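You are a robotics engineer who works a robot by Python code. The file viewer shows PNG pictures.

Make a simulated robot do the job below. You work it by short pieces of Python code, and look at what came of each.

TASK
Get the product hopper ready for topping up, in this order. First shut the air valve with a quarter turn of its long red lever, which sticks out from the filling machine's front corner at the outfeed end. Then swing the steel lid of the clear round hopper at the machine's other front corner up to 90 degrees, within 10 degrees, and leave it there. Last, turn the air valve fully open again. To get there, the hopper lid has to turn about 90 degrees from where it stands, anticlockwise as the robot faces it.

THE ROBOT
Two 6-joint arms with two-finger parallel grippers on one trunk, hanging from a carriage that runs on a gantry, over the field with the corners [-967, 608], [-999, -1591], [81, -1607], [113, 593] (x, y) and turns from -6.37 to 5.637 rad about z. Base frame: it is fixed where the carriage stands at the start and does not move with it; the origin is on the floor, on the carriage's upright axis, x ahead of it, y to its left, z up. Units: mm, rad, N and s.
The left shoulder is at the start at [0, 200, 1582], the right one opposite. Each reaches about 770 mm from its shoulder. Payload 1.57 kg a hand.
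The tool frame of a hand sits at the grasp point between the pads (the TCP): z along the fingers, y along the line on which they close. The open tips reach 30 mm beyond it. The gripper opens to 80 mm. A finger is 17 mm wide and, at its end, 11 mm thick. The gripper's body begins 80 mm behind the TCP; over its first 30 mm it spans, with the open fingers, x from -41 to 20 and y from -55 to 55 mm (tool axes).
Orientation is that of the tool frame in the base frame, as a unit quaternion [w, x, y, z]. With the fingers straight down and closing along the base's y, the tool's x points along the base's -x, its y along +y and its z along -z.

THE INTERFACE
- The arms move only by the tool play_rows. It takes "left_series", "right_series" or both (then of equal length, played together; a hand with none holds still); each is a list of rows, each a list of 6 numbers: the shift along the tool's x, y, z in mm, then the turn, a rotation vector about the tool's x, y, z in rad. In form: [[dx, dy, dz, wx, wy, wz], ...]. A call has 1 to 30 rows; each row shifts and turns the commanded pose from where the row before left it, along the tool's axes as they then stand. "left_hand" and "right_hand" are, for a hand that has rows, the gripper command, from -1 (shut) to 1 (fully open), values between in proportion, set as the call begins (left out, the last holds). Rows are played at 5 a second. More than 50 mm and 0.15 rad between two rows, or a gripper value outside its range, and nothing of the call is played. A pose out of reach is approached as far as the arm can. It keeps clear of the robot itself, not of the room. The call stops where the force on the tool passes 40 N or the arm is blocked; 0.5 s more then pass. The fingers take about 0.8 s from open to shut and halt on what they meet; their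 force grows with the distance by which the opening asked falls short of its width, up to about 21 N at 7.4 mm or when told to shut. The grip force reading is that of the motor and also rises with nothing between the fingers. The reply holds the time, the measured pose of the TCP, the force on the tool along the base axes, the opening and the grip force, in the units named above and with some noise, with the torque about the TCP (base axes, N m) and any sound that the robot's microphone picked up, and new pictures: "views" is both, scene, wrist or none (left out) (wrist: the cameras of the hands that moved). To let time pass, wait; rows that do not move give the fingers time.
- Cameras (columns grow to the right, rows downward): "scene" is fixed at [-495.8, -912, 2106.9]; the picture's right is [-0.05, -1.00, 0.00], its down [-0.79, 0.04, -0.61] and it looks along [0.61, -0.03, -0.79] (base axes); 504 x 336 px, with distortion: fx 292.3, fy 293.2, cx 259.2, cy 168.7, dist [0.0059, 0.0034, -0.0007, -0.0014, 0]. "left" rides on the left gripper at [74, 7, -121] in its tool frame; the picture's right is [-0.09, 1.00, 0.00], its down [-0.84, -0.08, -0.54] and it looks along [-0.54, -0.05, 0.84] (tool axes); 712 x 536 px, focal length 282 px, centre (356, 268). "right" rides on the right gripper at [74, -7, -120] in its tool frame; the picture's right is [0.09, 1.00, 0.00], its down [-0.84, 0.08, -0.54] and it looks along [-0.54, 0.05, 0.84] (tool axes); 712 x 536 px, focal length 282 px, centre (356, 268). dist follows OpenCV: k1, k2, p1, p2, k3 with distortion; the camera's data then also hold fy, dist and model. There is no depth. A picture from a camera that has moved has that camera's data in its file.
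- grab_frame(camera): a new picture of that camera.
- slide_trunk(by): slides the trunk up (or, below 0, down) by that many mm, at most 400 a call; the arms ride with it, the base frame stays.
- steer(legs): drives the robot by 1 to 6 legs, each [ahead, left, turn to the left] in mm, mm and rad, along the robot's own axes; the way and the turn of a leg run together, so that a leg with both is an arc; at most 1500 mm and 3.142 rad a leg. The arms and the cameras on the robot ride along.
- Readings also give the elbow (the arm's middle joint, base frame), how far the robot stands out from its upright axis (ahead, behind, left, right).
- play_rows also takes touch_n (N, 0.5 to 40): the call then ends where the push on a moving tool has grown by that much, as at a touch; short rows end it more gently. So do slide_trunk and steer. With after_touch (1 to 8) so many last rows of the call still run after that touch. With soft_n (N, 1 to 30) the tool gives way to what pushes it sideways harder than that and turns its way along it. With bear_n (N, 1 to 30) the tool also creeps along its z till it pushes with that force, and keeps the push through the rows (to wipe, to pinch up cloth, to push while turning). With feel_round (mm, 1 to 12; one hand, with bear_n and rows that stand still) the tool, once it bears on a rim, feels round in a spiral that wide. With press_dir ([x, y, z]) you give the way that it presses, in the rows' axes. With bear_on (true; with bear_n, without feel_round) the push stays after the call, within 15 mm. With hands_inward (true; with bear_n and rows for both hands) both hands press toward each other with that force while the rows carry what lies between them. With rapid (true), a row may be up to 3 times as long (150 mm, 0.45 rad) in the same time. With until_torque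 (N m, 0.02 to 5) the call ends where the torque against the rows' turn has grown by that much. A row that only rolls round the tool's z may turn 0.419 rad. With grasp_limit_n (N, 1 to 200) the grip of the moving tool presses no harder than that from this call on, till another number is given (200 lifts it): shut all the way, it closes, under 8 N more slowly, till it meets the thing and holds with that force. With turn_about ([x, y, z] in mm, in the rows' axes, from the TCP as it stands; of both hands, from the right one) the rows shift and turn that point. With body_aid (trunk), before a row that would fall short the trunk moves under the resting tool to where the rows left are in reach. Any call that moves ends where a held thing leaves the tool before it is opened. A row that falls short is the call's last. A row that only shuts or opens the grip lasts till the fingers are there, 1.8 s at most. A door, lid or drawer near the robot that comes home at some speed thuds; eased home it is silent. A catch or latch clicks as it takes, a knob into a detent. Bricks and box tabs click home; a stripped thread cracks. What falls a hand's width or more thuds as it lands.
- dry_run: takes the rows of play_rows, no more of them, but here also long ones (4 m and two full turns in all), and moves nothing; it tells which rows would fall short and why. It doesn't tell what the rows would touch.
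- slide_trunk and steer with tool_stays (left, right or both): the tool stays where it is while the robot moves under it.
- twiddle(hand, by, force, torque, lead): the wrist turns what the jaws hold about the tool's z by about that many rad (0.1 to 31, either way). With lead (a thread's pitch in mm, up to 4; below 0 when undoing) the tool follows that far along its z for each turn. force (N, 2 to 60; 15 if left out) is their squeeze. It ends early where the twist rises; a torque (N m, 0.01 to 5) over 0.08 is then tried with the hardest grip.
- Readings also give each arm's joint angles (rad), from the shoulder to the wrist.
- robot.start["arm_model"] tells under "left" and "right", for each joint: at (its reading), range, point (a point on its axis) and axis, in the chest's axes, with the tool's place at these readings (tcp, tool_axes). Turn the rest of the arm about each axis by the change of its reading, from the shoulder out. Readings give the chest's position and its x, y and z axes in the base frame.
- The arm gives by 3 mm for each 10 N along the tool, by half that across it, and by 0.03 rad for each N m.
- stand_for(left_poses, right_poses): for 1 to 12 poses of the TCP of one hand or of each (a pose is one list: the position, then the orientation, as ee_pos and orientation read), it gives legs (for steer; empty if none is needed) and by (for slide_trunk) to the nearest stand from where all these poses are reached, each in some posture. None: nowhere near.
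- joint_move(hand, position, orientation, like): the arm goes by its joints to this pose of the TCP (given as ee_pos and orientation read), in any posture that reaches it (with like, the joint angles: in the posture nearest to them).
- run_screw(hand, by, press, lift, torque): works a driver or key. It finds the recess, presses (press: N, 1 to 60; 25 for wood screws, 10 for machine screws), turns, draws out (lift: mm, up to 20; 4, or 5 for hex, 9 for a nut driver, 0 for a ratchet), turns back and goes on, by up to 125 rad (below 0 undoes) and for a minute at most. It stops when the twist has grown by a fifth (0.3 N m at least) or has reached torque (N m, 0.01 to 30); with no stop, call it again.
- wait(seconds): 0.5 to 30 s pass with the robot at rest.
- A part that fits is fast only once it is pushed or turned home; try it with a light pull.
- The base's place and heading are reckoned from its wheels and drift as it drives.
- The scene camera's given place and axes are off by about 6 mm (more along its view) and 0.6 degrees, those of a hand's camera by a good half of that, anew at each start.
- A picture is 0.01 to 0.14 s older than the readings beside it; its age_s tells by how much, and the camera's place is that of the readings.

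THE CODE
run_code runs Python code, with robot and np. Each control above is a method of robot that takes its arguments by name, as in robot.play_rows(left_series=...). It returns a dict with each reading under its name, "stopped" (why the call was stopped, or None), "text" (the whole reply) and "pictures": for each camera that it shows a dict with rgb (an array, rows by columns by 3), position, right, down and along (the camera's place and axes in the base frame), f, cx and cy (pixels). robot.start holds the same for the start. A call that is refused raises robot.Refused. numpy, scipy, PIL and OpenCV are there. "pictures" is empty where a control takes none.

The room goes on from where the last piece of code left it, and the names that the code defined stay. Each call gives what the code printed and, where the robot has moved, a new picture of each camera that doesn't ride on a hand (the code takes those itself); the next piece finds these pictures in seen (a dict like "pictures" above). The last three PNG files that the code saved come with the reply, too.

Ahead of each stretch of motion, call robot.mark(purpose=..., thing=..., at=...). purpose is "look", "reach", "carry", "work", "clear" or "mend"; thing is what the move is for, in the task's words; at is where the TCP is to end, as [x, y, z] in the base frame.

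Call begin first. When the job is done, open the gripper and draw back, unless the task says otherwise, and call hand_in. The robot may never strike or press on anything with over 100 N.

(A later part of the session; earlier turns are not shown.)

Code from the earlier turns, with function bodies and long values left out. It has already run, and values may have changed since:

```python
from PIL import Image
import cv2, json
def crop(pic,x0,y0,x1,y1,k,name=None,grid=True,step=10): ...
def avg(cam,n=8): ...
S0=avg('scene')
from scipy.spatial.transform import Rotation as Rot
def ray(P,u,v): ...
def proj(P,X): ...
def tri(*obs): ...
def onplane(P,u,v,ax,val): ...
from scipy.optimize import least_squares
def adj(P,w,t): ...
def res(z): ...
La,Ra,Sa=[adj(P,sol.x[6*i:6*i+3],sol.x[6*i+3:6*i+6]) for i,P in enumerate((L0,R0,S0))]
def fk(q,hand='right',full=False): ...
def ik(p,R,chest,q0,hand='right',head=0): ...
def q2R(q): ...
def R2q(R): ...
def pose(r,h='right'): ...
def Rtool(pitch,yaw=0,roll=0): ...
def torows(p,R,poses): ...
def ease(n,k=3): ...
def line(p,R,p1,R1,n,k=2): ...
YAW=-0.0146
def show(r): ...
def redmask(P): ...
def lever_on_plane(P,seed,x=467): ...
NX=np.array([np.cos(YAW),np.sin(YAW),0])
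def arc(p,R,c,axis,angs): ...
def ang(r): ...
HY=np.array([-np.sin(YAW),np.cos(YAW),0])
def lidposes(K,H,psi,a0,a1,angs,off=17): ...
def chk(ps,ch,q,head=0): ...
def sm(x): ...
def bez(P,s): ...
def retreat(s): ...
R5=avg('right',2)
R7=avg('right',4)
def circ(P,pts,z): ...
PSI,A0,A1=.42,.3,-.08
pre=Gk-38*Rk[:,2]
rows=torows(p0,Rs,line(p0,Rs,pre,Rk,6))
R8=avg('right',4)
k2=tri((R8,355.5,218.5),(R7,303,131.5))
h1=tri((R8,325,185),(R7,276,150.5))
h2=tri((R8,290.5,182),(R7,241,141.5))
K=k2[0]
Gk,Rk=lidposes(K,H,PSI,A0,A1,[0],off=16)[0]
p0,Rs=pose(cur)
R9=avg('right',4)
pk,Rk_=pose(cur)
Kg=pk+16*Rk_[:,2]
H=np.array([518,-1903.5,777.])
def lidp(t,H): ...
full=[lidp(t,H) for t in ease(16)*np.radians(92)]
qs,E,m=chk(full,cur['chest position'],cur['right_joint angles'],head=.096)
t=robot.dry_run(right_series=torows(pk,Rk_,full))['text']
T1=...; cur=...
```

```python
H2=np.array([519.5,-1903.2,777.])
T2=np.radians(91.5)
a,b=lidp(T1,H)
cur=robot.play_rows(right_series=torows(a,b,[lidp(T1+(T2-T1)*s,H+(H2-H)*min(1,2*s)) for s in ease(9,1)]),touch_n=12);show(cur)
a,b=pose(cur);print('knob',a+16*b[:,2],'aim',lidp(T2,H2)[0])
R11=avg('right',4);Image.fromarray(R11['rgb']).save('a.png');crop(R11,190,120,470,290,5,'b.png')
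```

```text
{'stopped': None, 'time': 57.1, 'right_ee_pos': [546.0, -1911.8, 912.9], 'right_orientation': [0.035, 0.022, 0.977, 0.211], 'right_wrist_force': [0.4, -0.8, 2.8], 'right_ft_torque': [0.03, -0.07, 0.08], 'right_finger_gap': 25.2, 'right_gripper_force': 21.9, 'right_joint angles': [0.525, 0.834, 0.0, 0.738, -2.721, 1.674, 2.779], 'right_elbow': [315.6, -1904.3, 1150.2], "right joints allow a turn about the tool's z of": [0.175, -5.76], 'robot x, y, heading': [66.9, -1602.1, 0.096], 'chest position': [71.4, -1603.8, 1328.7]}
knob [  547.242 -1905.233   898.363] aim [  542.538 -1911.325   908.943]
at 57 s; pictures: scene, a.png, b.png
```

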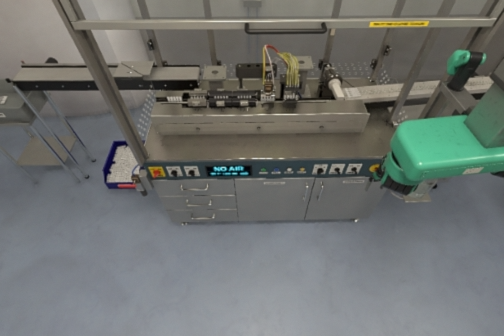

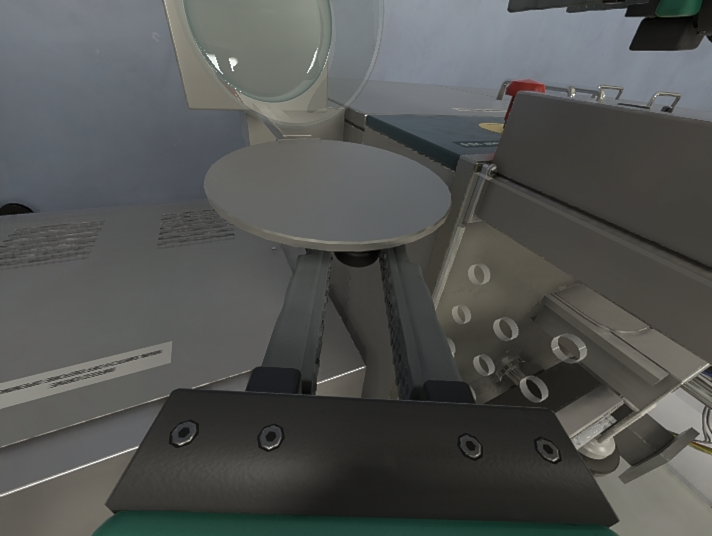

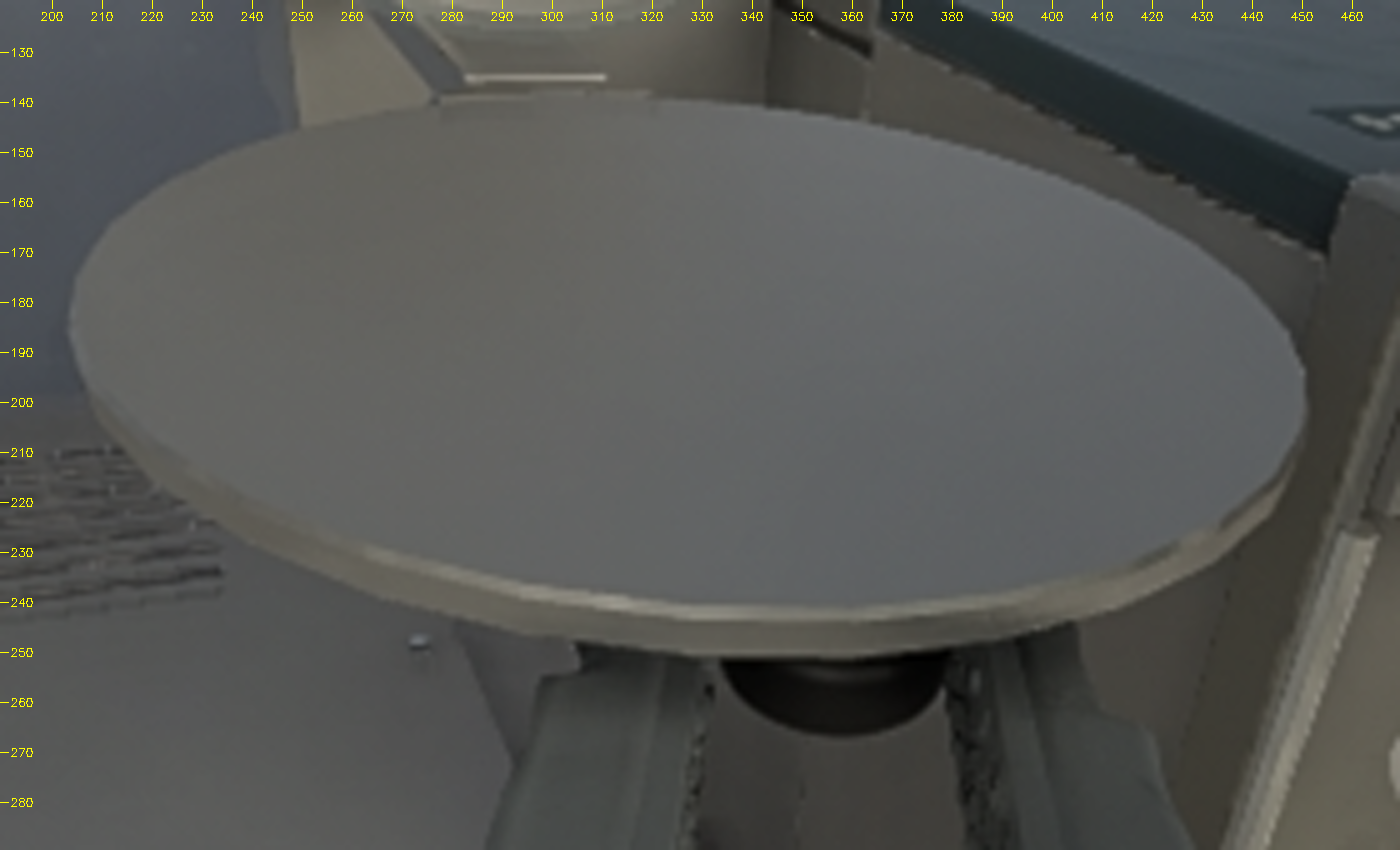

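```python
def lidfit(P,pts,t0=1.6,Rl=69.3):
    rs=[ray(P,u,v) for u,v in pts]
    def f(z):
        c=z[:3];n=Rot.from_rotvec(HY*z[3]).apply([0,0,1.])
        return [np.linalg.norm(o+d*((c-o)@n)/(d@n)-c)-Rl for o,d in rs]
    s=least_squares(f,[520,-1903,852,t0],x_scale=[1,1,1,.01]);return s.x[:3],np.degrees(s.x[3]),np.round(s.fun,1)
e11=[(203.5,184),(211,166),(230,152),(250,145),(275,140.5),(325,139.5),(360,143.5),(400,155),(430,171),(448,188),(450,203),(444,217),(425,230),(400,237),(370,241.5),(340,242),(310,239.5),(280,234),(250,225),(225,211),(210,198)]
print(lidfit(R11,e11))
pe,Re=pose(cur);qe=np.array(cur['right_joint angles']);ch=np.array(cur['chest position']);hd=.096
Rzh=Rot.from_euler('z',hd).as_matrix()
# way off: along -z of the tool, then over the lid toward the robot, ending level for the valve
PE=ch*[1,1,0]+Rzh@np.array([240,-250,0])+[0,0,900]
def off(s):
    p=bez([pe,pe-125*Re[:,2]+[10,0,0],[400,-1950,985],PE],s)
    u=np.clip((s-.12)/.88,0,1);v=.5*u+.5*sm(u)
    RE=Rtool(np.pi/2-.25,hd+.3)
    return p,Re@Rot.from_rotvec(Rot.from_matrix(Re.T@RE).as_rotvec()*v).as_matrix()
ps=[off(s) for s in ease(20)]
qs,E,m=chk(ps,ch,qe,head=hd);print(qs,E,m)
print(np.array([np.r_[a,a+30*b[:,2],a+b@[74,-7,-120]] for a,b in ps]).round())
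```

```text
(array([  521.234, -1902.642,   856.643]), np.float64(93.45228426045423), array([ 0.3, -0.1,  0.5,  0.6,  0.3, -0.5,  0.3, -0.9, -1.2,  0.6,  0.3,  0.9,  0.9,  0.1, -0.1, -0.3, -0.5, -0.5, -0.2, -0.6, -0.1]))
[[ 0.532  0.837  0.     0.756 -2.722  1.694  2.781]
 [ 0.54   0.838  0.     0.792 -2.72   1.731  2.789]
 [ 0.553  0.836  0.     0.849 -2.717  1.786  2.8  ]
 [ 0.573  0.805  0.     0.97  -2.703  1.858  2.811]
 [ 0.599  0.741  0.     1.139 -2.674  1.915  2.813]
 [ 0.629  0.669  0.     1.306 -2.637  1.951  2.805]
 [ 0.663  0.59   0.     1.465 -2.594  1.965  2.787]
 [ 0.702  0.503  0.     1.613 -2.546  1.957  2.758]
 [ 0.746  0.409  0.     1.745 -2.492  1.928  2.712]
 [ 0.795  0.307  0.     1.858 -2.435  1.878  2.648]
 [ 0.85   0.199  0.     1.947 -2.372  1.811  2.56 ]
 [ 0.909  0.087  0.     2.008 -2.303  1.735  2.446]
 [ 0.971 -0.023  0.     2.04  -2.225  1.657  2.305]
 [ 1.036 -0.128  0.     2.042 -2.139  1.59   2.141]
 [ 1.101 -0.223  0.     2.017 -2.049  1.543  1.961]
 [ 1.165 -0.304  0.     1.97  -1.964  1.521  1.774]
 [ 1.224 -0.372  0.     1.907 -1.892  1.52   1.591]
 [ 1.265 -0.415  0.     1.852 -1.85   1.53   1.462]
 [ 1.29  -0.44   0.     1.813 -1.83   1.539  1.38 ]
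 [ 1.302 -0.452  0.     1.793 -1.821  1.544  1.341]] 2.865501707966485e-11 [0.566 0.7   0.523 0.141 0.042 0.189]
[[  546. -1914.   918.   548. -1902.   891.   463. -1965.  1020.]
 [  545. -1918.   927.   548. -1906.   900.   462. -1970.  1029.]
 [  543. -1924.   939.   545. -1912.   912.   460. -1975.  1041.]
 [  537. -1930.   953.   540. -1918.   926.   452. -1981.  1053.]
 [  530. -1935.   964.   534. -1923.   937.   439. -1986.  1060.]
 [  520. -1938.   973.   526. -1926.   946.   423. -1989.  1061.]
 [  508. -1940.   978.   516. -1928.   952.   404. -1991.  1059.]
 [  495. -1940.   981.   505. -1928.   956.   384. -1991.  1053.]
 [  480. -1938.   982.   493. -1927.   958.   364. -1989.  1043.]
 [  465. -1935.   981.   480. -1924.   958.   343. -1986.  1030.]
 [  449. -1930.   978.   467. -1919.   956.   323. -1982.  1014.]
 [  432. -1923.   972.   452. -1912.   953.   303. -1976.   996.]
 [  416. -1914.   965.   437. -1903.   948.   285. -1968.   975.]
 [  399. -1903.   956.   422. -1892.   941.   269. -1958.   954.]
 [  383. -1891.   946.   408. -1880.   933.   254. -1946.   932.]
 [  368. -1876.   934.   393. -1865.   923.   241. -1932.   911.]
 [  353. -1859.   921.   380. -1848.   912.   229. -1916.   889.]
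 [  343. -1845.   911.   370. -1834.   903.   220. -1903.   873.]
 [  337. -1835.   904.   364. -1824.   896.   215. -1893.   863.]
 [  334. -1830.   900.   361. -1818.   893.   213. -1888.   858.]]
at 57 s; pictures: none, as the robot has not moved
```

```python
PE=ch*[1,1,0]+Rzh@np.array([222,-320,0])+[0,0,886];RE=Rtool(np.pi/2-.5,hd+YAW+.45)
te=pe+30*Re[:,2];tE=PE+30*RE[:,2]
def off(s):
    t=bez([te,te-105*Re[:,2]+[16,0,0],[525,-1940,1000],[400,-1920,950],tE],s)
    u=np.clip((s-.14)/.86,0,1);v=.6*u+.4*sm(u)
    R=Re@Rot.from_rotvec(Rot.from_matrix(Re.T@RE).as_rotvec()*v).as_matrix()
    return t-30*R[:,2],R
ps=[off(s) for s in ease(18)]
qs,E,m=chk(ps,ch,qe,head=hd);print(E,m)
c=np.array([523.5,-1902.6,856.6]);n=Rot.from_rotvec(HY*np.radians(93.5)).apply([0,0,1.])
def dl(X):
    v=X-c;h=v@n;r=np.linalg.norm(v-h*n);return np.hypot(max(abs(h)-2.5,0),max(r-69.5,0))
print([round(min(dl(a+b@np.array([x,y,z])) for x in(-9,9) for y in(-40,-26,26,40) for z in range(-60,31,5))) for a,b in ps])
rows=torows(pe,Re,ps);print(robot.dry_run(right_series=rows)['text'])
robot.mark(purpose='clear',thing='steel lid of the hopper',at=[float(v) for v in PE])
cur=robot.play_rows(right_series=[[0]*6],right_hand=0.3);show(cur)
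R12=avg('right',4);Image.fromarray(R12['rgb']).save('a.png');crop(R12,190,120,470,290,5,'b.png')
```

```text
5.514386815109096e-11 [0.504 0.953 0.576 0.141 0.006 0.193]
[7, 9, 10, 13, 25, 35, 41, 47, 52, 57, 65, 76, 92, 110, 129, 141, 149, 152]
every row is in reach
{'stopped': None, 'time': 57.8, 'right_ee_pos': [542.7, -1910.0, 910.6], 'right_orientation': [0.031, 0.023, 0.977, 0.212], 'right_wrist_force': [0.7, 0.2, -0.3], 'right_mean force': [0.85, -0.46, 1.26], 'right_ft_torque': [0.0, -0.02, -0.03], 'right_finger_gap': 52.3, 'right_gripper_force': 0.1, 'right_joint angles': [0.524, 0.836, 0.0, 0.726, -2.724, 1.67, 2.78], 'right_elbow': [314.4, -1904.0, 1153.2], "right joints allow a turn about the tool's z of": [0.175, -5.76], 'robot x, y, heading': [66.9, -1602.1, 0.096], 'chest position': [71.1, -1603.6, 1328.7]}
at 58 s; pictures: scene, a.png, b.png
```

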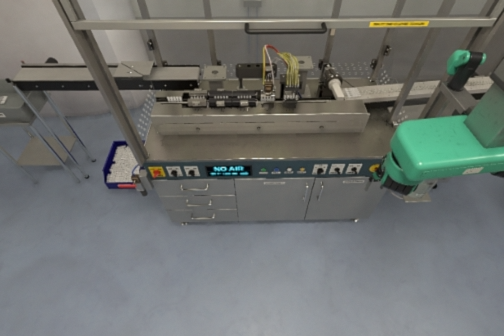

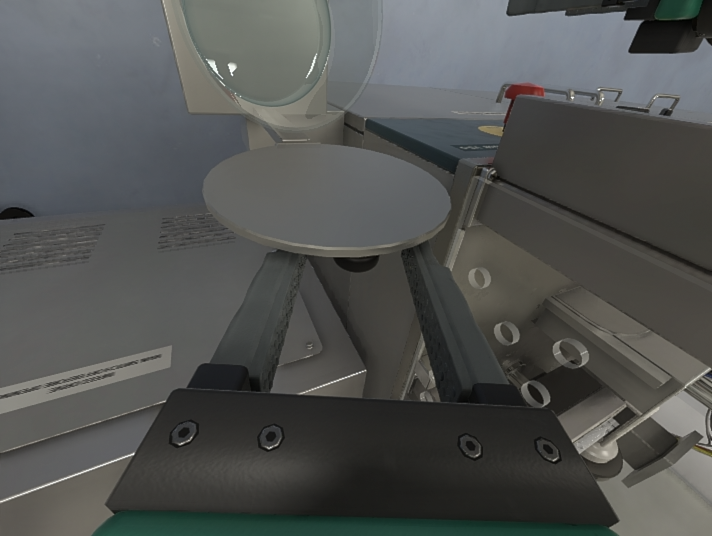

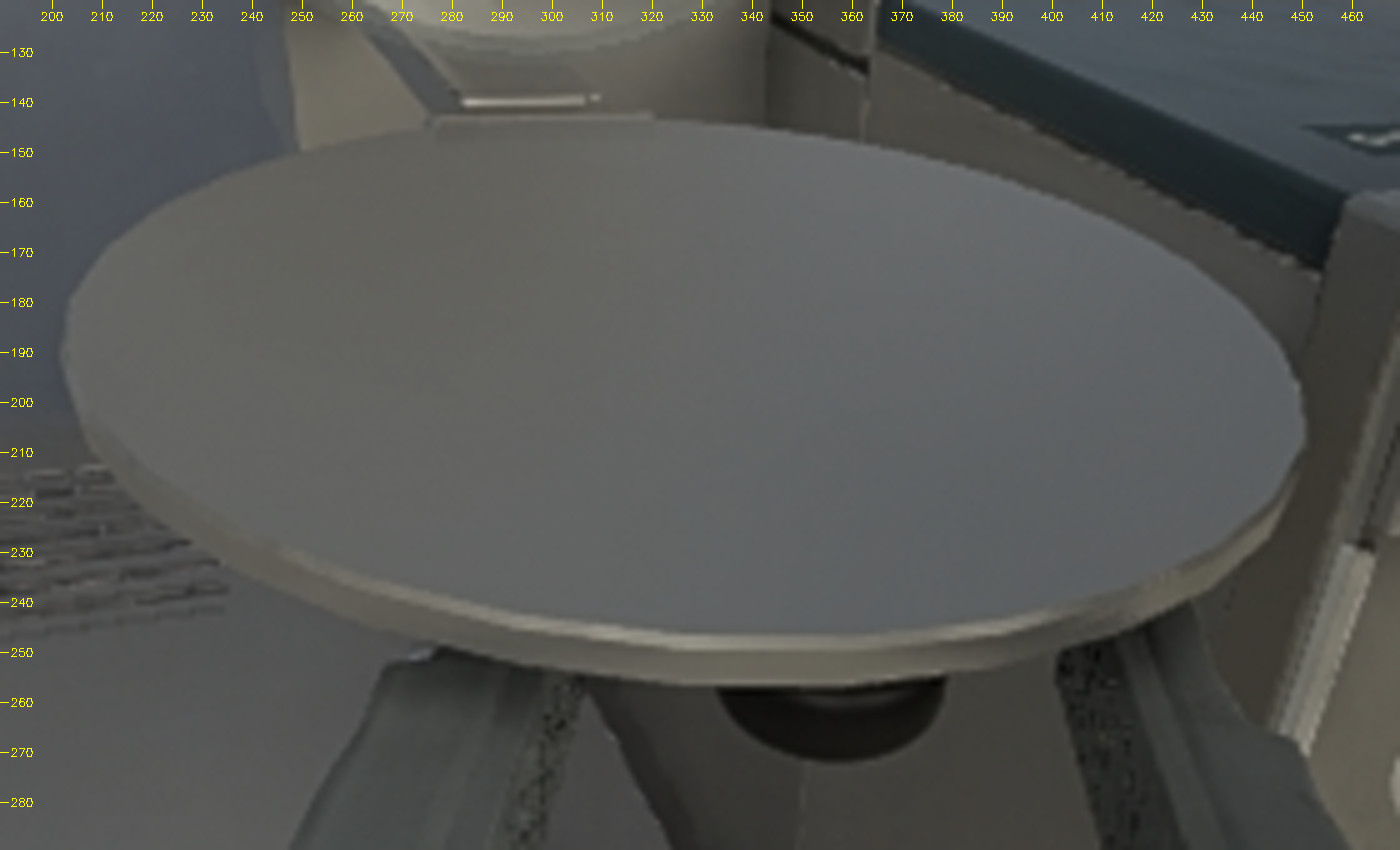

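```python
pe,Re=pose(cur);qe=np.array(cur['right_joint angles']);te=pe+30*Re[:,2]
def off(s):
    t=bez([te,te-100*Re[:,2]+[30,0,0],[535,-1930,990],[400,-1915,945],tE],s)
    u=np.clip((s-.08)/.92,0,1);v=.75*u+.25*sm(u)
    R=Re@Rot.from_rotvec(Rot.from_matrix(Re.T@RE).as_rotvec()*v).as_matrix()
    return t-30*R[:,2],R
ps=[off(s) for s in ease(18)]
qs,E,m=chk(ps,ch,qe,head=hd);print(E,m)
cl=[round(min(dl(a+b@np.array([x,y,z])) for x in(-9,9) for y in(-40,-26,26,40) for z in range(-60,31,5))) for a,b in ps];print(cl)
rows=torows(pe,Re,ps);t=robot.dry_run(right_series=rows)['text'];print(t)
if 'every row' in t and E<.1 and m.min()>.05 and min(cl)>=4 and min(cl[5:])>=22:
    cur=robot.play_rows(right_series=rows);show(cur)
    R13=avg('right',4);Image.fromarray(R13['rgb']).save('a.png');crop(R13,170,120,350,290,6,'b.png')
```

```text
1.496094589150229e-11 [0.504 0.953 0.584 0.14  0.069 0.209]
[5, 8, 11, 14, 20, 27, 32, 36, 42, 47, 56, 70, 88, 108, 128, 141, 149, 152]
every row is in reach
{'stopped': None, 'time': 62.0, 'right_ee_pos': [324.3, -1902.5, 884.3], 'right_orientation': [0.493, -0.229, 0.828, 0.134], 'right_wrist_force': [-0.1, 0.0, 1.0], 'right_ft_torque': [0.01, 0.03, -0.01], 'right_finger_gap': 52.3, 'right_gripper_force': 0.2, 'right_joint angles': [1.358, -0.187, 0.0, 1.759, -2.079, 1.77, 1.459], 'right_elbow': [79.3, -1781.5, 1026.2], "right joints allow a turn about the tool's z of": [1.396, -4.363], 'robot x, y, heading': [66.9, -1602.1, 0.096], 'chest position': [71.1, -1603.5, 1328.7]}
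at 62 s; pictures: scene, a.png, b.png
```

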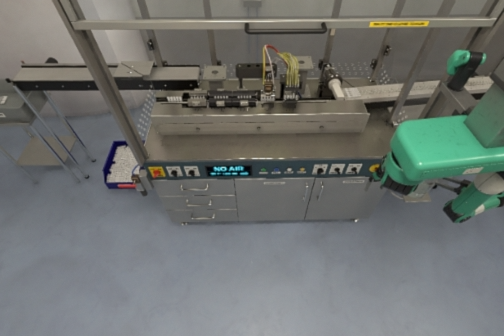

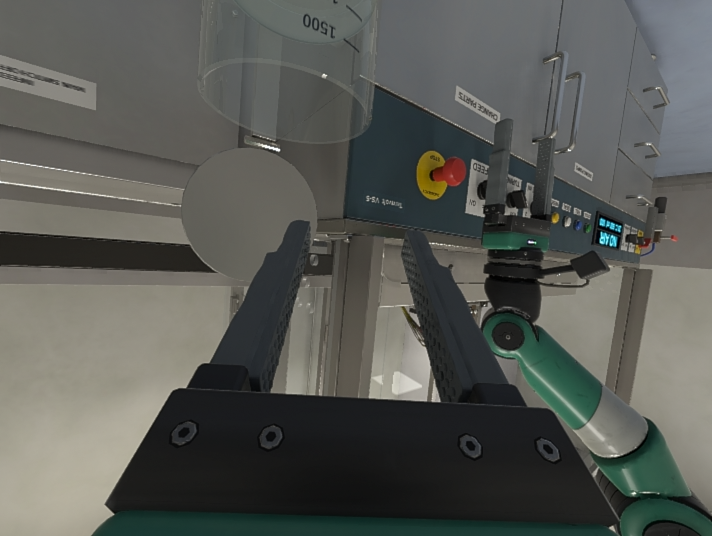

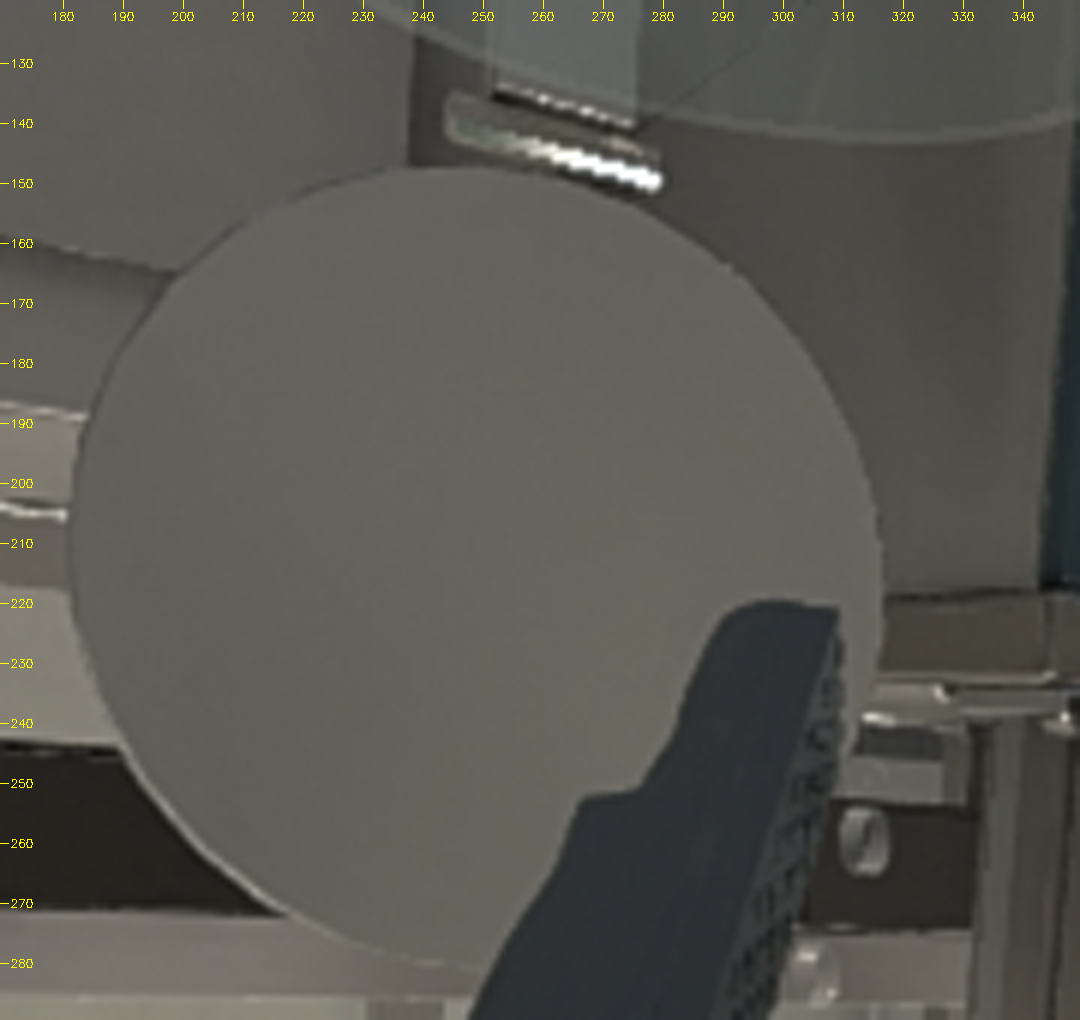

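```python
e13=[(181,205),(184,189),(199,165),(218,152.5),(238,147.5),(260,148.5),(280,156),(300,172),(312,192),(316.5,218),(314,238),(250,281),(230,277),(217,271.5),(203,260.5),(190,243.5),(182,222)]
print(lidfit(R13,e13))
x0,y0,h0=cur['robot x, y, heading']
l1=[-80,175,0.005-h0];hm=h0+l1[2]/2
x1=x0+l1[0]*np.cos(hm)-l1[1]*np.sin(hm);y1=y0+l1[0]*np.sin(hm)+l1[1]*np.cos(hm)
d=Rot.from_euler('z',-.005).apply([0-x1,35-y1,0]);print(x1,y1,d)
robot.mark(purpose='reach',thing='red lever of the air valve',at=[455,-176,720])
cur=robot.steer(legs=[l1,[float(d[0]),float(d[1]),0]]);show(cur)
if not cur['stopped']:
    cur=robot.slide_trunk(by=1175-cur['chest position'][2]);show(cur)
R14=avg('right',4);Image.fromarray(R14['rgb']).save('a.png')
S2=avg('scene');crop(S2,385,135,455,215,12,'b.png')
```

```text
(array([  517.985, -1905.6  ,   854.098]), np.float64(93.95576286858154), array([-0. ,  0.2,  0.2, -0. , -0.3, -0. ,  0.1,  0.4,  0.1, -0.7,  0.3,  0.2, -0.1,  0.3, -0.1, -0.3, -0.1]))
-21.83175585062506 -1431.361382506285 [  29.163 1466.234    0.   ]
{'stopped': None, 'time': 70.5, 'right_ee_pos': [240.9, -293.6, 883.6], 'right_orientation': [0.5, -0.174, 0.842, 0.101], 'right_wrist_force': [0.1, 0.6, -0.5], 'right_ft_torque': [-0.03, 0.0, 0.01], 'right_finger_gap': 52.3, 'right_gripper_force': 0.1, 'right_joint angles': [1.358, -0.187, 0.0, 1.761, -2.079, 1.77, 1.461], 'right_elbow': [19.4, -140.5, 1023.4], 'robot x, y, heading': [31.2, 39.3, -0.031], 'chest position': [29.6, 36.5, 1327.8]}
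{'stopped': None, 'time': 72.8, 'right_ee_pos': [241.5, -292.8, 731.8], 'right_orientation': [0.5, -0.174, 0.842, 0.101], 'right_wrist_force': [0.9, -0.7, -0.4], 'right_ft_torque': [-0.02, -0.01, 0.01], 'right_finger_gap': 52.3, 'right_gripper_force': 0.1, 'right_joint angles': [1.358, -0.187, 0.0, 1.768, -2.079, 1.773, 1.468], 'right_elbow': [19.4, -139.1, 870.3], 'robot x, y, heading': [31.2, 39.6, -0.031], 'chest position': [28.6, 37.4, 1174.7]}
at 73 s; pictures: scene, a.png, b.png
```

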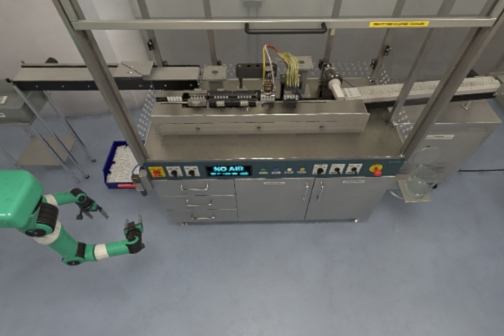

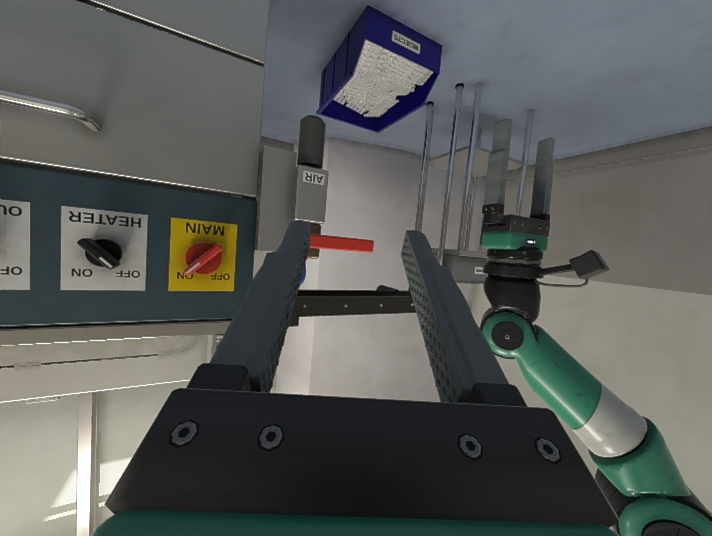

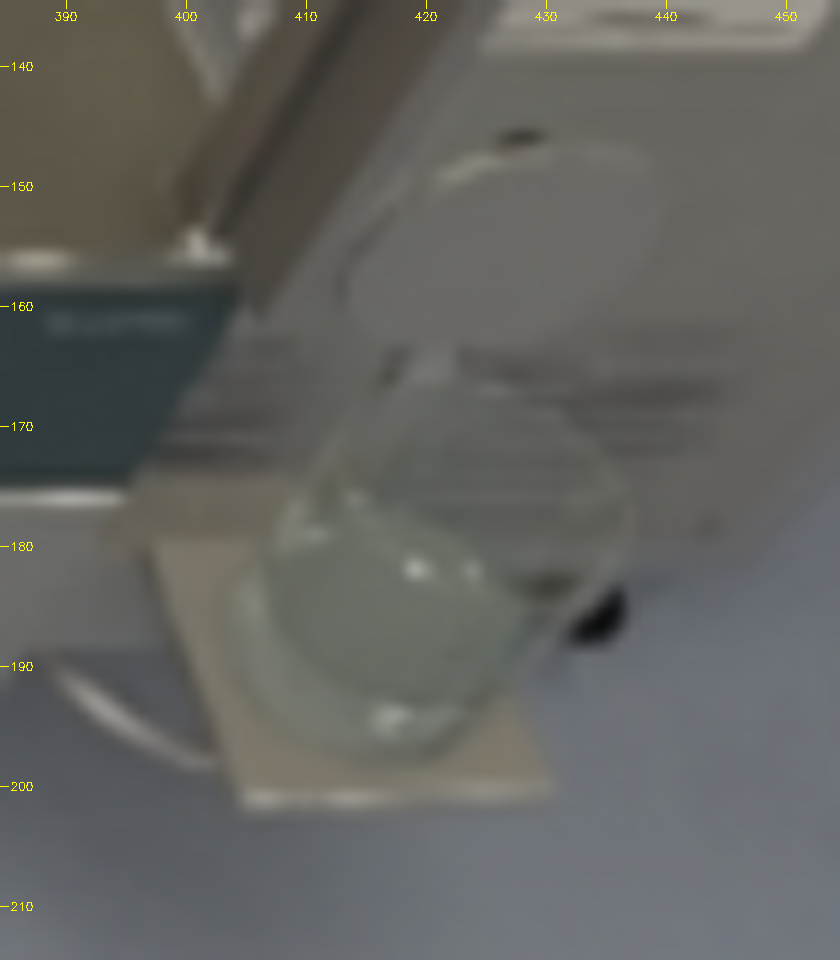

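```python
lv=lever_on_plane(R14,(345,243),465);print(lv)
print('AIR',onplane(R5,321,183,0,503),onplane(R14,313.5,178,0,503),'label',onplane(R5,87,211,0,537),onplane(R14,62,205,0,537))
p0,Rs=pose(cur);ch=np.array(cur['chest position']);hd=cur['robot x, y, heading'][2]
RV=Rtool(np.pi/2,YAW,-np.pi/2);PV=np.array([400,-176.,720])
def appr(s):
    p=bez([p0,[275,-245,728],PV-NX*70,PV],s)
    v=.5*s+.5*sm(s);a0=np.pi/2-np.arccos(-Rs[2,2]);y0=np.arctan2(Rs[1,2],Rs[0,2])
    R=Rtool(np.pi/2-a0*(1-sm(s/.65)),y0+(YAW-y0)*v,-np.pi/2*v)
    dR=Rot.from_matrix(Rs@Rtool(np.pi/2-a0,y0).T).as_rotvec()
    return p,Rot.from_rotvec(dR*(1-v)).as_matrix()@R
ps=[appr(s) for s in ease(18)]
qs,E,m=chk(ps,ch,cur['right_joint angles'],head=hd);print(qs[::2],E,m)
GV=PV+NX*55
q2,E2,m2=chk(arc(GV,RV,np.array([455,-240.5,720]),NX,np.linspace(0,1.62,10)),ch,qs[-1],head=hd);print(q2,E2)
rows=torows(p0,Rs,ps);r=np.array(rows);print(np.linalg.norm(r[:,3:],axis=1).max());t=robot.dry_run(right_series=rows)['text'];print(t,cur['left_ee_pos'])
if 'every row' in t and E<.1 and abs(lv[3][0]+159)<15 and qs[:,5].min()>.3:
    cur=robot.play_rows(right_series=rows,right_hand=0.1);show(cur)
    R15=avg('right',4);Image.fromarray(R15['rgb']).save('a.png');print(lever_on_plane(R15,(366,150),464))
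```

```text
(((-206.19369506835938, 720.81787109375), (19.283130645751953, 90.9969711303711), 88.19799041748047), np.float64(-90.06364647732588), array([-251.872,  712.283]), array([-160.479,  731.571]))
AIR [ 503.    -239.674  634.537] [ 503.    -241.694  634.722] label [ 537.    -511.459  707.32 ] [ 537.    -510.882  706.477]
[[ 1.353 -0.197  0.     1.774 -2.078  1.761  1.455]
 [ 1.317 -0.24   0.     1.78  -2.047  1.694  1.369]
 [ 1.265 -0.302  0.     1.718 -1.927  1.565  1.113]
 [ 1.166 -0.345  0.     1.591 -1.729  1.404  0.74 ]
 [ 0.956 -0.359  0.     1.441 -1.444  1.197  0.284]
 [ 0.631 -0.351  0.     1.346 -1.075  0.938 -0.215]
 [ 0.311 -0.328  0.     1.323 -0.667  0.691 -0.735]
 [ 0.108 -0.267  0.     1.276 -0.278  0.58  -1.236]
 [ 0.046 -0.219  0.     1.238 -0.126  0.556 -1.45 ]] 2.362902502292747e-11 [0.514 0.793 0.784 0.784 0.246 1.521]
[[ 0.024 -0.029  0.     1.052 -0.078  0.549 -1.504]
 [ 0.029 -0.059  0.     1.146 -0.098  0.486 -1.304]
 [ 0.044 -0.084  0.     1.229 -0.145  0.43  -1.079]
 [ 0.068 -0.103  0.     1.299 -0.226  0.384 -0.821]
 [ 0.1   -0.118  0.     1.357 -0.345  0.35  -0.525]
 [ 0.139 -0.126  0.     1.403 -0.495  0.332 -0.199]
 [ 0.183 -0.13   0.     1.435 -0.658  0.331  0.14 ]
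 [ 0.232 -0.129  0.     1.454 -0.807  0.347  0.466]
 [ 0.281 -0.122  0.     1.459 -0.925  0.376  0.759]
 [ 0.331 -0.111  0.     1.45  -1.006  0.415  1.015]] 2.1177135461264462e-11
0.14554797999416058
every row is in reach [359.3, -12.3, 588.5]
{'stopped': None, 'time': 77.0, 'right_ee_pos': [400.2, -176.4, 721.6], 'right_orientation': [-0.497, 0.496, -0.502, 0.504], 'right_wrist_force': [0.1, -0.6, 0.9], 'right_ft_torque': [-0.01, -0.02, 0.0], 'right_finger_gap': 44.0, 'right_gripper_force': 0.0, 'right_joint angles': [0.04, -0.209, 0.0, 1.237, -0.117, 0.546, -1.47], 'right_elbow': [-6.9, -163.3, 870.8], "right joints allow a turn about the tool's z of": [4.363, -1.571], 'robot x, y, heading': [31.2, 39.6, -0.031], 'chest position': [28.6, 37.5, 1174.7]}
(((-206.44036865234375, 719.96044921875), (97.20853424072266, 18.620498657226562), 0.561491072177887), np.float64(-90.43682458491072), array([-255.065,  710.275]), array([-157.828,  729.033]))
at 77 s; pictures: scene, a.png
```

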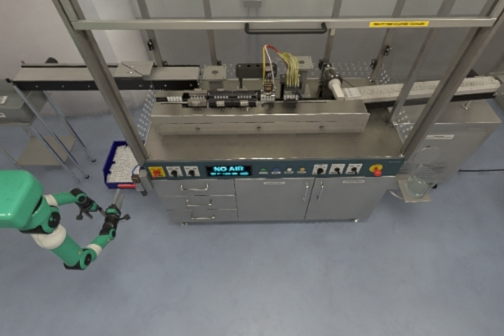

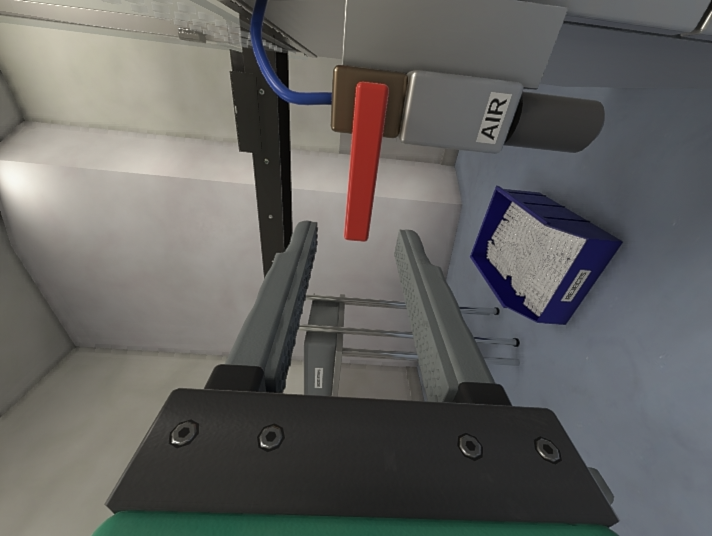

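```python
p0,Rs=pose(cur);GV=np.array([454.5,-177.5,720.3])
cur=robot.play_rows(right_series=torows(p0,Rs,line(p0,Rs,GV,RV,5)));show(cur)
assert not cur['stopped'] and np.linalg.norm(cur['right_wrist_force'])<3
cur=robot.play_rows(right_series=[[0]*6],right_hand=-1);show(cur)
assert 15<cur['right_finger_gap']<21
pg,Rg=pose(cur);PIV=np.array([pg[0],-241.4,720.2]);print(ang(cur))
robot.mark(purpose='work',thing='red lever of the air valve',at=[float(v) for v in arc(pg,Rg,PIV,NX,[np.pi/2])[0][0]])
tot=np.radians(96)
angs=np.r_[.05,np.linspace(.15,tot-.16,13),tot-.12,tot-.08,tot-.04,tot]
rows=torows(pg,Rg,arc(pg,Rg,PIV,NX,angs));t=robot.dry_run(right_series=rows)['text'];print(t)
assert 'every row' in t
cur=robot.play_rows(right_series=rows,touch_n=12);show(cur);print(ang(cur))
R16=avg('right',4);Image.fromarray(R16['rgb']).save('a.png');print(lever_on_plane(R16,(366,150),464))
```

```text
{'stopped': None, 'time': 78.5, 'right_ee_pos': [453.6, -177.4, 718.6], 'right_orientation': [-0.497, 0.497, -0.503, 0.504], 'right_wrist_force': [0.4, -0.4, -0.3], 'right_ft_torque': [0.01, 0.03, -0.04], 'right_finger_gap': 44.0, 'right_gripper_force': 0.0, 'right_joint angles': [0.028, -0.026, 0.0, 1.042, -0.094, 0.557, -1.491], 'right_elbow': [46.0, -164.1, 872.9], "right joints allow a turn about the tool's z of": [4.538, -1.396], 'robot x, y, heading': [31.2, 39.6, -0.031], 'chest position': [28.6, 37.5, 1174.7]}
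{'stopped': None, 'time': 79.3, 'right_ee_pos': [454.5, -177.1, 721.1], 'right_orientation': [-0.497, 0.497, -0.502, 0.504], 'right_wrist_force': [-0.8, 0.3, 3.4], 'right_mean force': [-0.37, 0.22, 1.29], 'right_ft_torque': [-0.03, 0.03, -0.02], 'right_finger_gap': 17.7, 'right_gripper_force': 21.1, 'right_joint angles': [0.028, -0.026, 0.0, 1.045, -0.094, 0.557, -1.491], 'right_elbow': [46.0, -164.1, 872.9], "right joints allow a turn about the tool's z of": [4.538, -1.396], 'robot x, y, heading': [31.2, 39.6, -0.031], 'chest position': [28.6, 37.4, 1174.8]}
{'roll': -90.1, 'pos': -89.2, 'rad': 64.3}
every row is in reach
{'stopped': "stopped in row 18 (right hand): the force on the tool changed by as much as was asked; the commanded pose now lies on the row's line, as far along as the tool got", 'time': 84.8, 'right_ee_pos': [452.5, -238.8, 782.5], 'right_orientation': [0.707, 0.022, 0.707, 0.012], 'right_wrist_force': [2.1, 7.5, 1.3], 'right_ft_torque': [-0.24, 0.03, -0.03], 'right_finger_gap': 18.5, 'right_gripper_force': 21.5, 'right_joint angles': [0.325, -0.112, 0.0, 1.449, -1.002, 0.415, 1.005], 'right_elbow': [22.6, -164.7, 870.7], "right joints allow a turn about the tool's z of": [1.92, -4.014], 'robot x, y, heading': [31.2, 39.5, -0.031], 'chest position': [29.8, 38.8, 1174.3], 'stopped in row 18 (right hand)': "the force on the tool changed by as much as was asked; the commanded pose now lies on the row's line, as far along as the tool got"}
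{'roll': 2.8, 'pos': -2.4, 'rad': 62.4}
(((-240.36463928222656, 756.1988525390625), (18.14484977722168, 96.48841094970703), 0.1863512545824051), np.float64(0.17918820314539013), array([-249.317,  707.938]), array([-231.147,  804.424]))
at 85 s; pictures: scene, a.png
```

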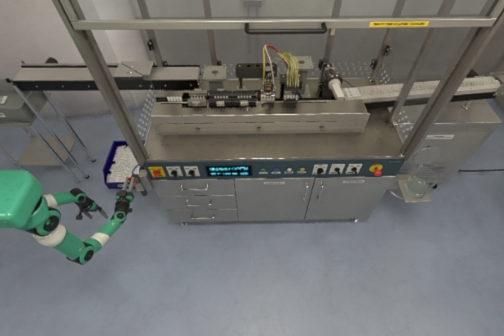

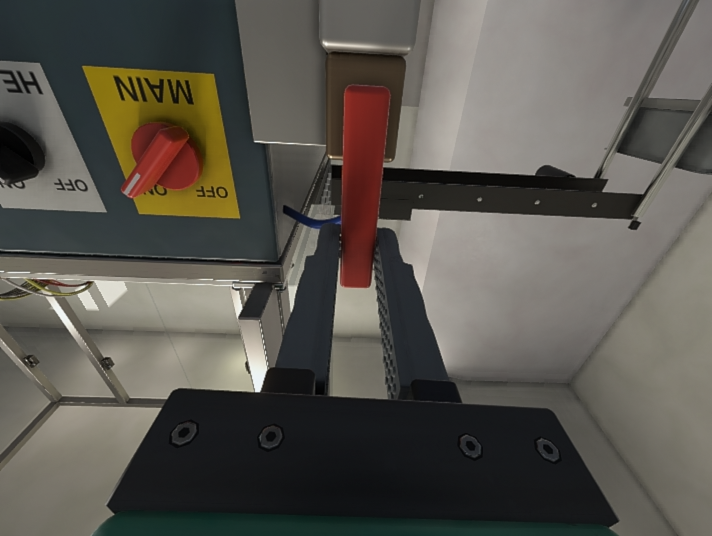

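```python
p0,Rs=pose(cur);PF=p0-NX*125
robot.mark(purpose='clear',thing='red lever of the air valve',at=[float(v) for v in PF])
cur=robot.play_rows(right_series=[[0]*6]*3+torows(p0,Rs,line(p0,Rs,PF,Rs,8)),right_hand=1);show(cur)
R17=avg('right',4);Image.fromarray(R17['rgb']).save('a.png');print(lever_on_plane(R17,(362,140),465))
S3=avg('scene')
def strip(S):return np.hstack([crop(S,110,135,455,215,4,grid=False)])
Image.fromarray(np.vstack([strip(S0),strip(S2),strip(S3)])).save('b.png')
a=crop(S3,385,135,455,215,12)
for deg,col in ((80,(255,0,0)),(93,(0,255,0)),(103,(0,0,255))):
    Q=Rot.from_rotvec(HY*np.radians(deg)).as_matrix();Hh=np.array([520,-1903,777.])
    X=np.array([Hh+Q@np.array([-77+69.3*np.cos(t),69.3*np.sin(t),-1]) for t in np.linspace(0,6.28,40)])
    for u,v in proj(Sa,X):cv2.circle(a,(int((u-385+.5)*12),int((v-135+.5)*12)),2,col,-1)
Image.fromarray(a).save('c.png')
```

```text
{'stopped': None, 'time': 88.5, 'right_ee_pos': [328.4, -238.7, 781.5], 'right_orientation': [0.706, 0.032, 0.708, 0.014], 'right_wrist_force': [0.2, -0.1, 0.3], 'right_ft_torque': [-0.01, 0.0, -0.01], 'right_finger_gap': 79.8, 'right_gripper_force': 0.0, 'right_joint angles': [0.688, -0.459, 0.0, 1.714, -1.222, 0.756, 1.168], 'right_elbow': [-56.9, -91.9, 888.0], "right joints allow a turn about the tool's z of": [1.745, -4.189], 'robot x, y, heading': [31.2, 39.6, -0.031], 'chest position': [28.1, 37.6, 1174.9]}
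(((-240.09906005859375, 756.3054809570312), (19.157276153564453, 96.57999420166016), 0.19235926866531372), np.float64(-0.3822977277686911), array([-249.764,  708.037]), array([-230.408,  804.577]))
at 88 s; pictures: scene, a.png, b.png, c.png
```

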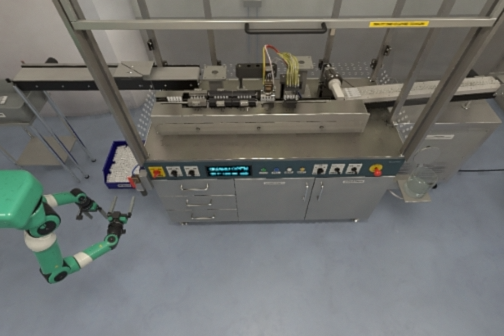

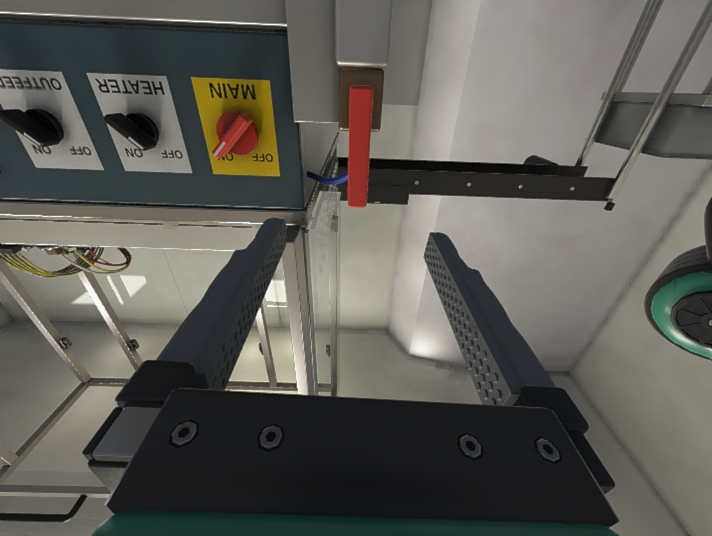

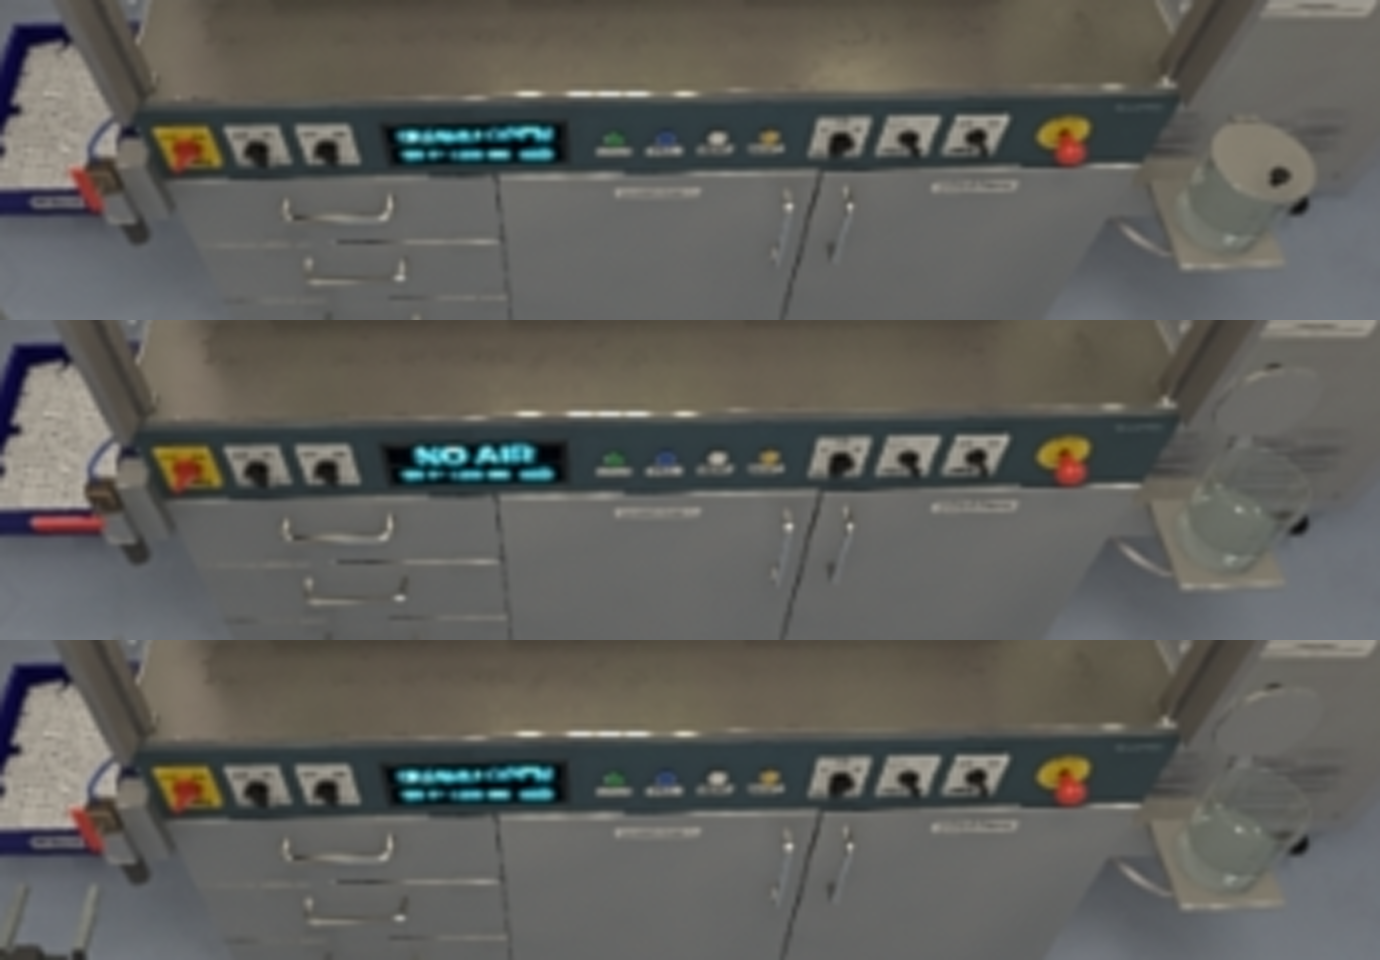

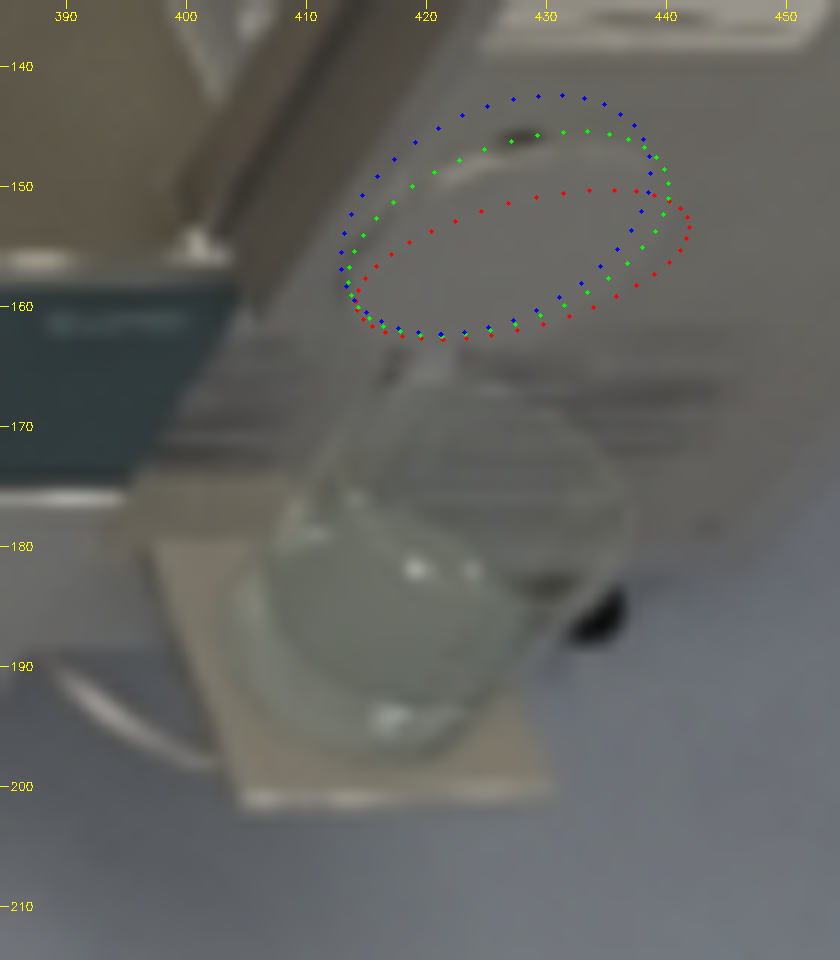

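Request:
hand_in()

```text
Handed in.
```

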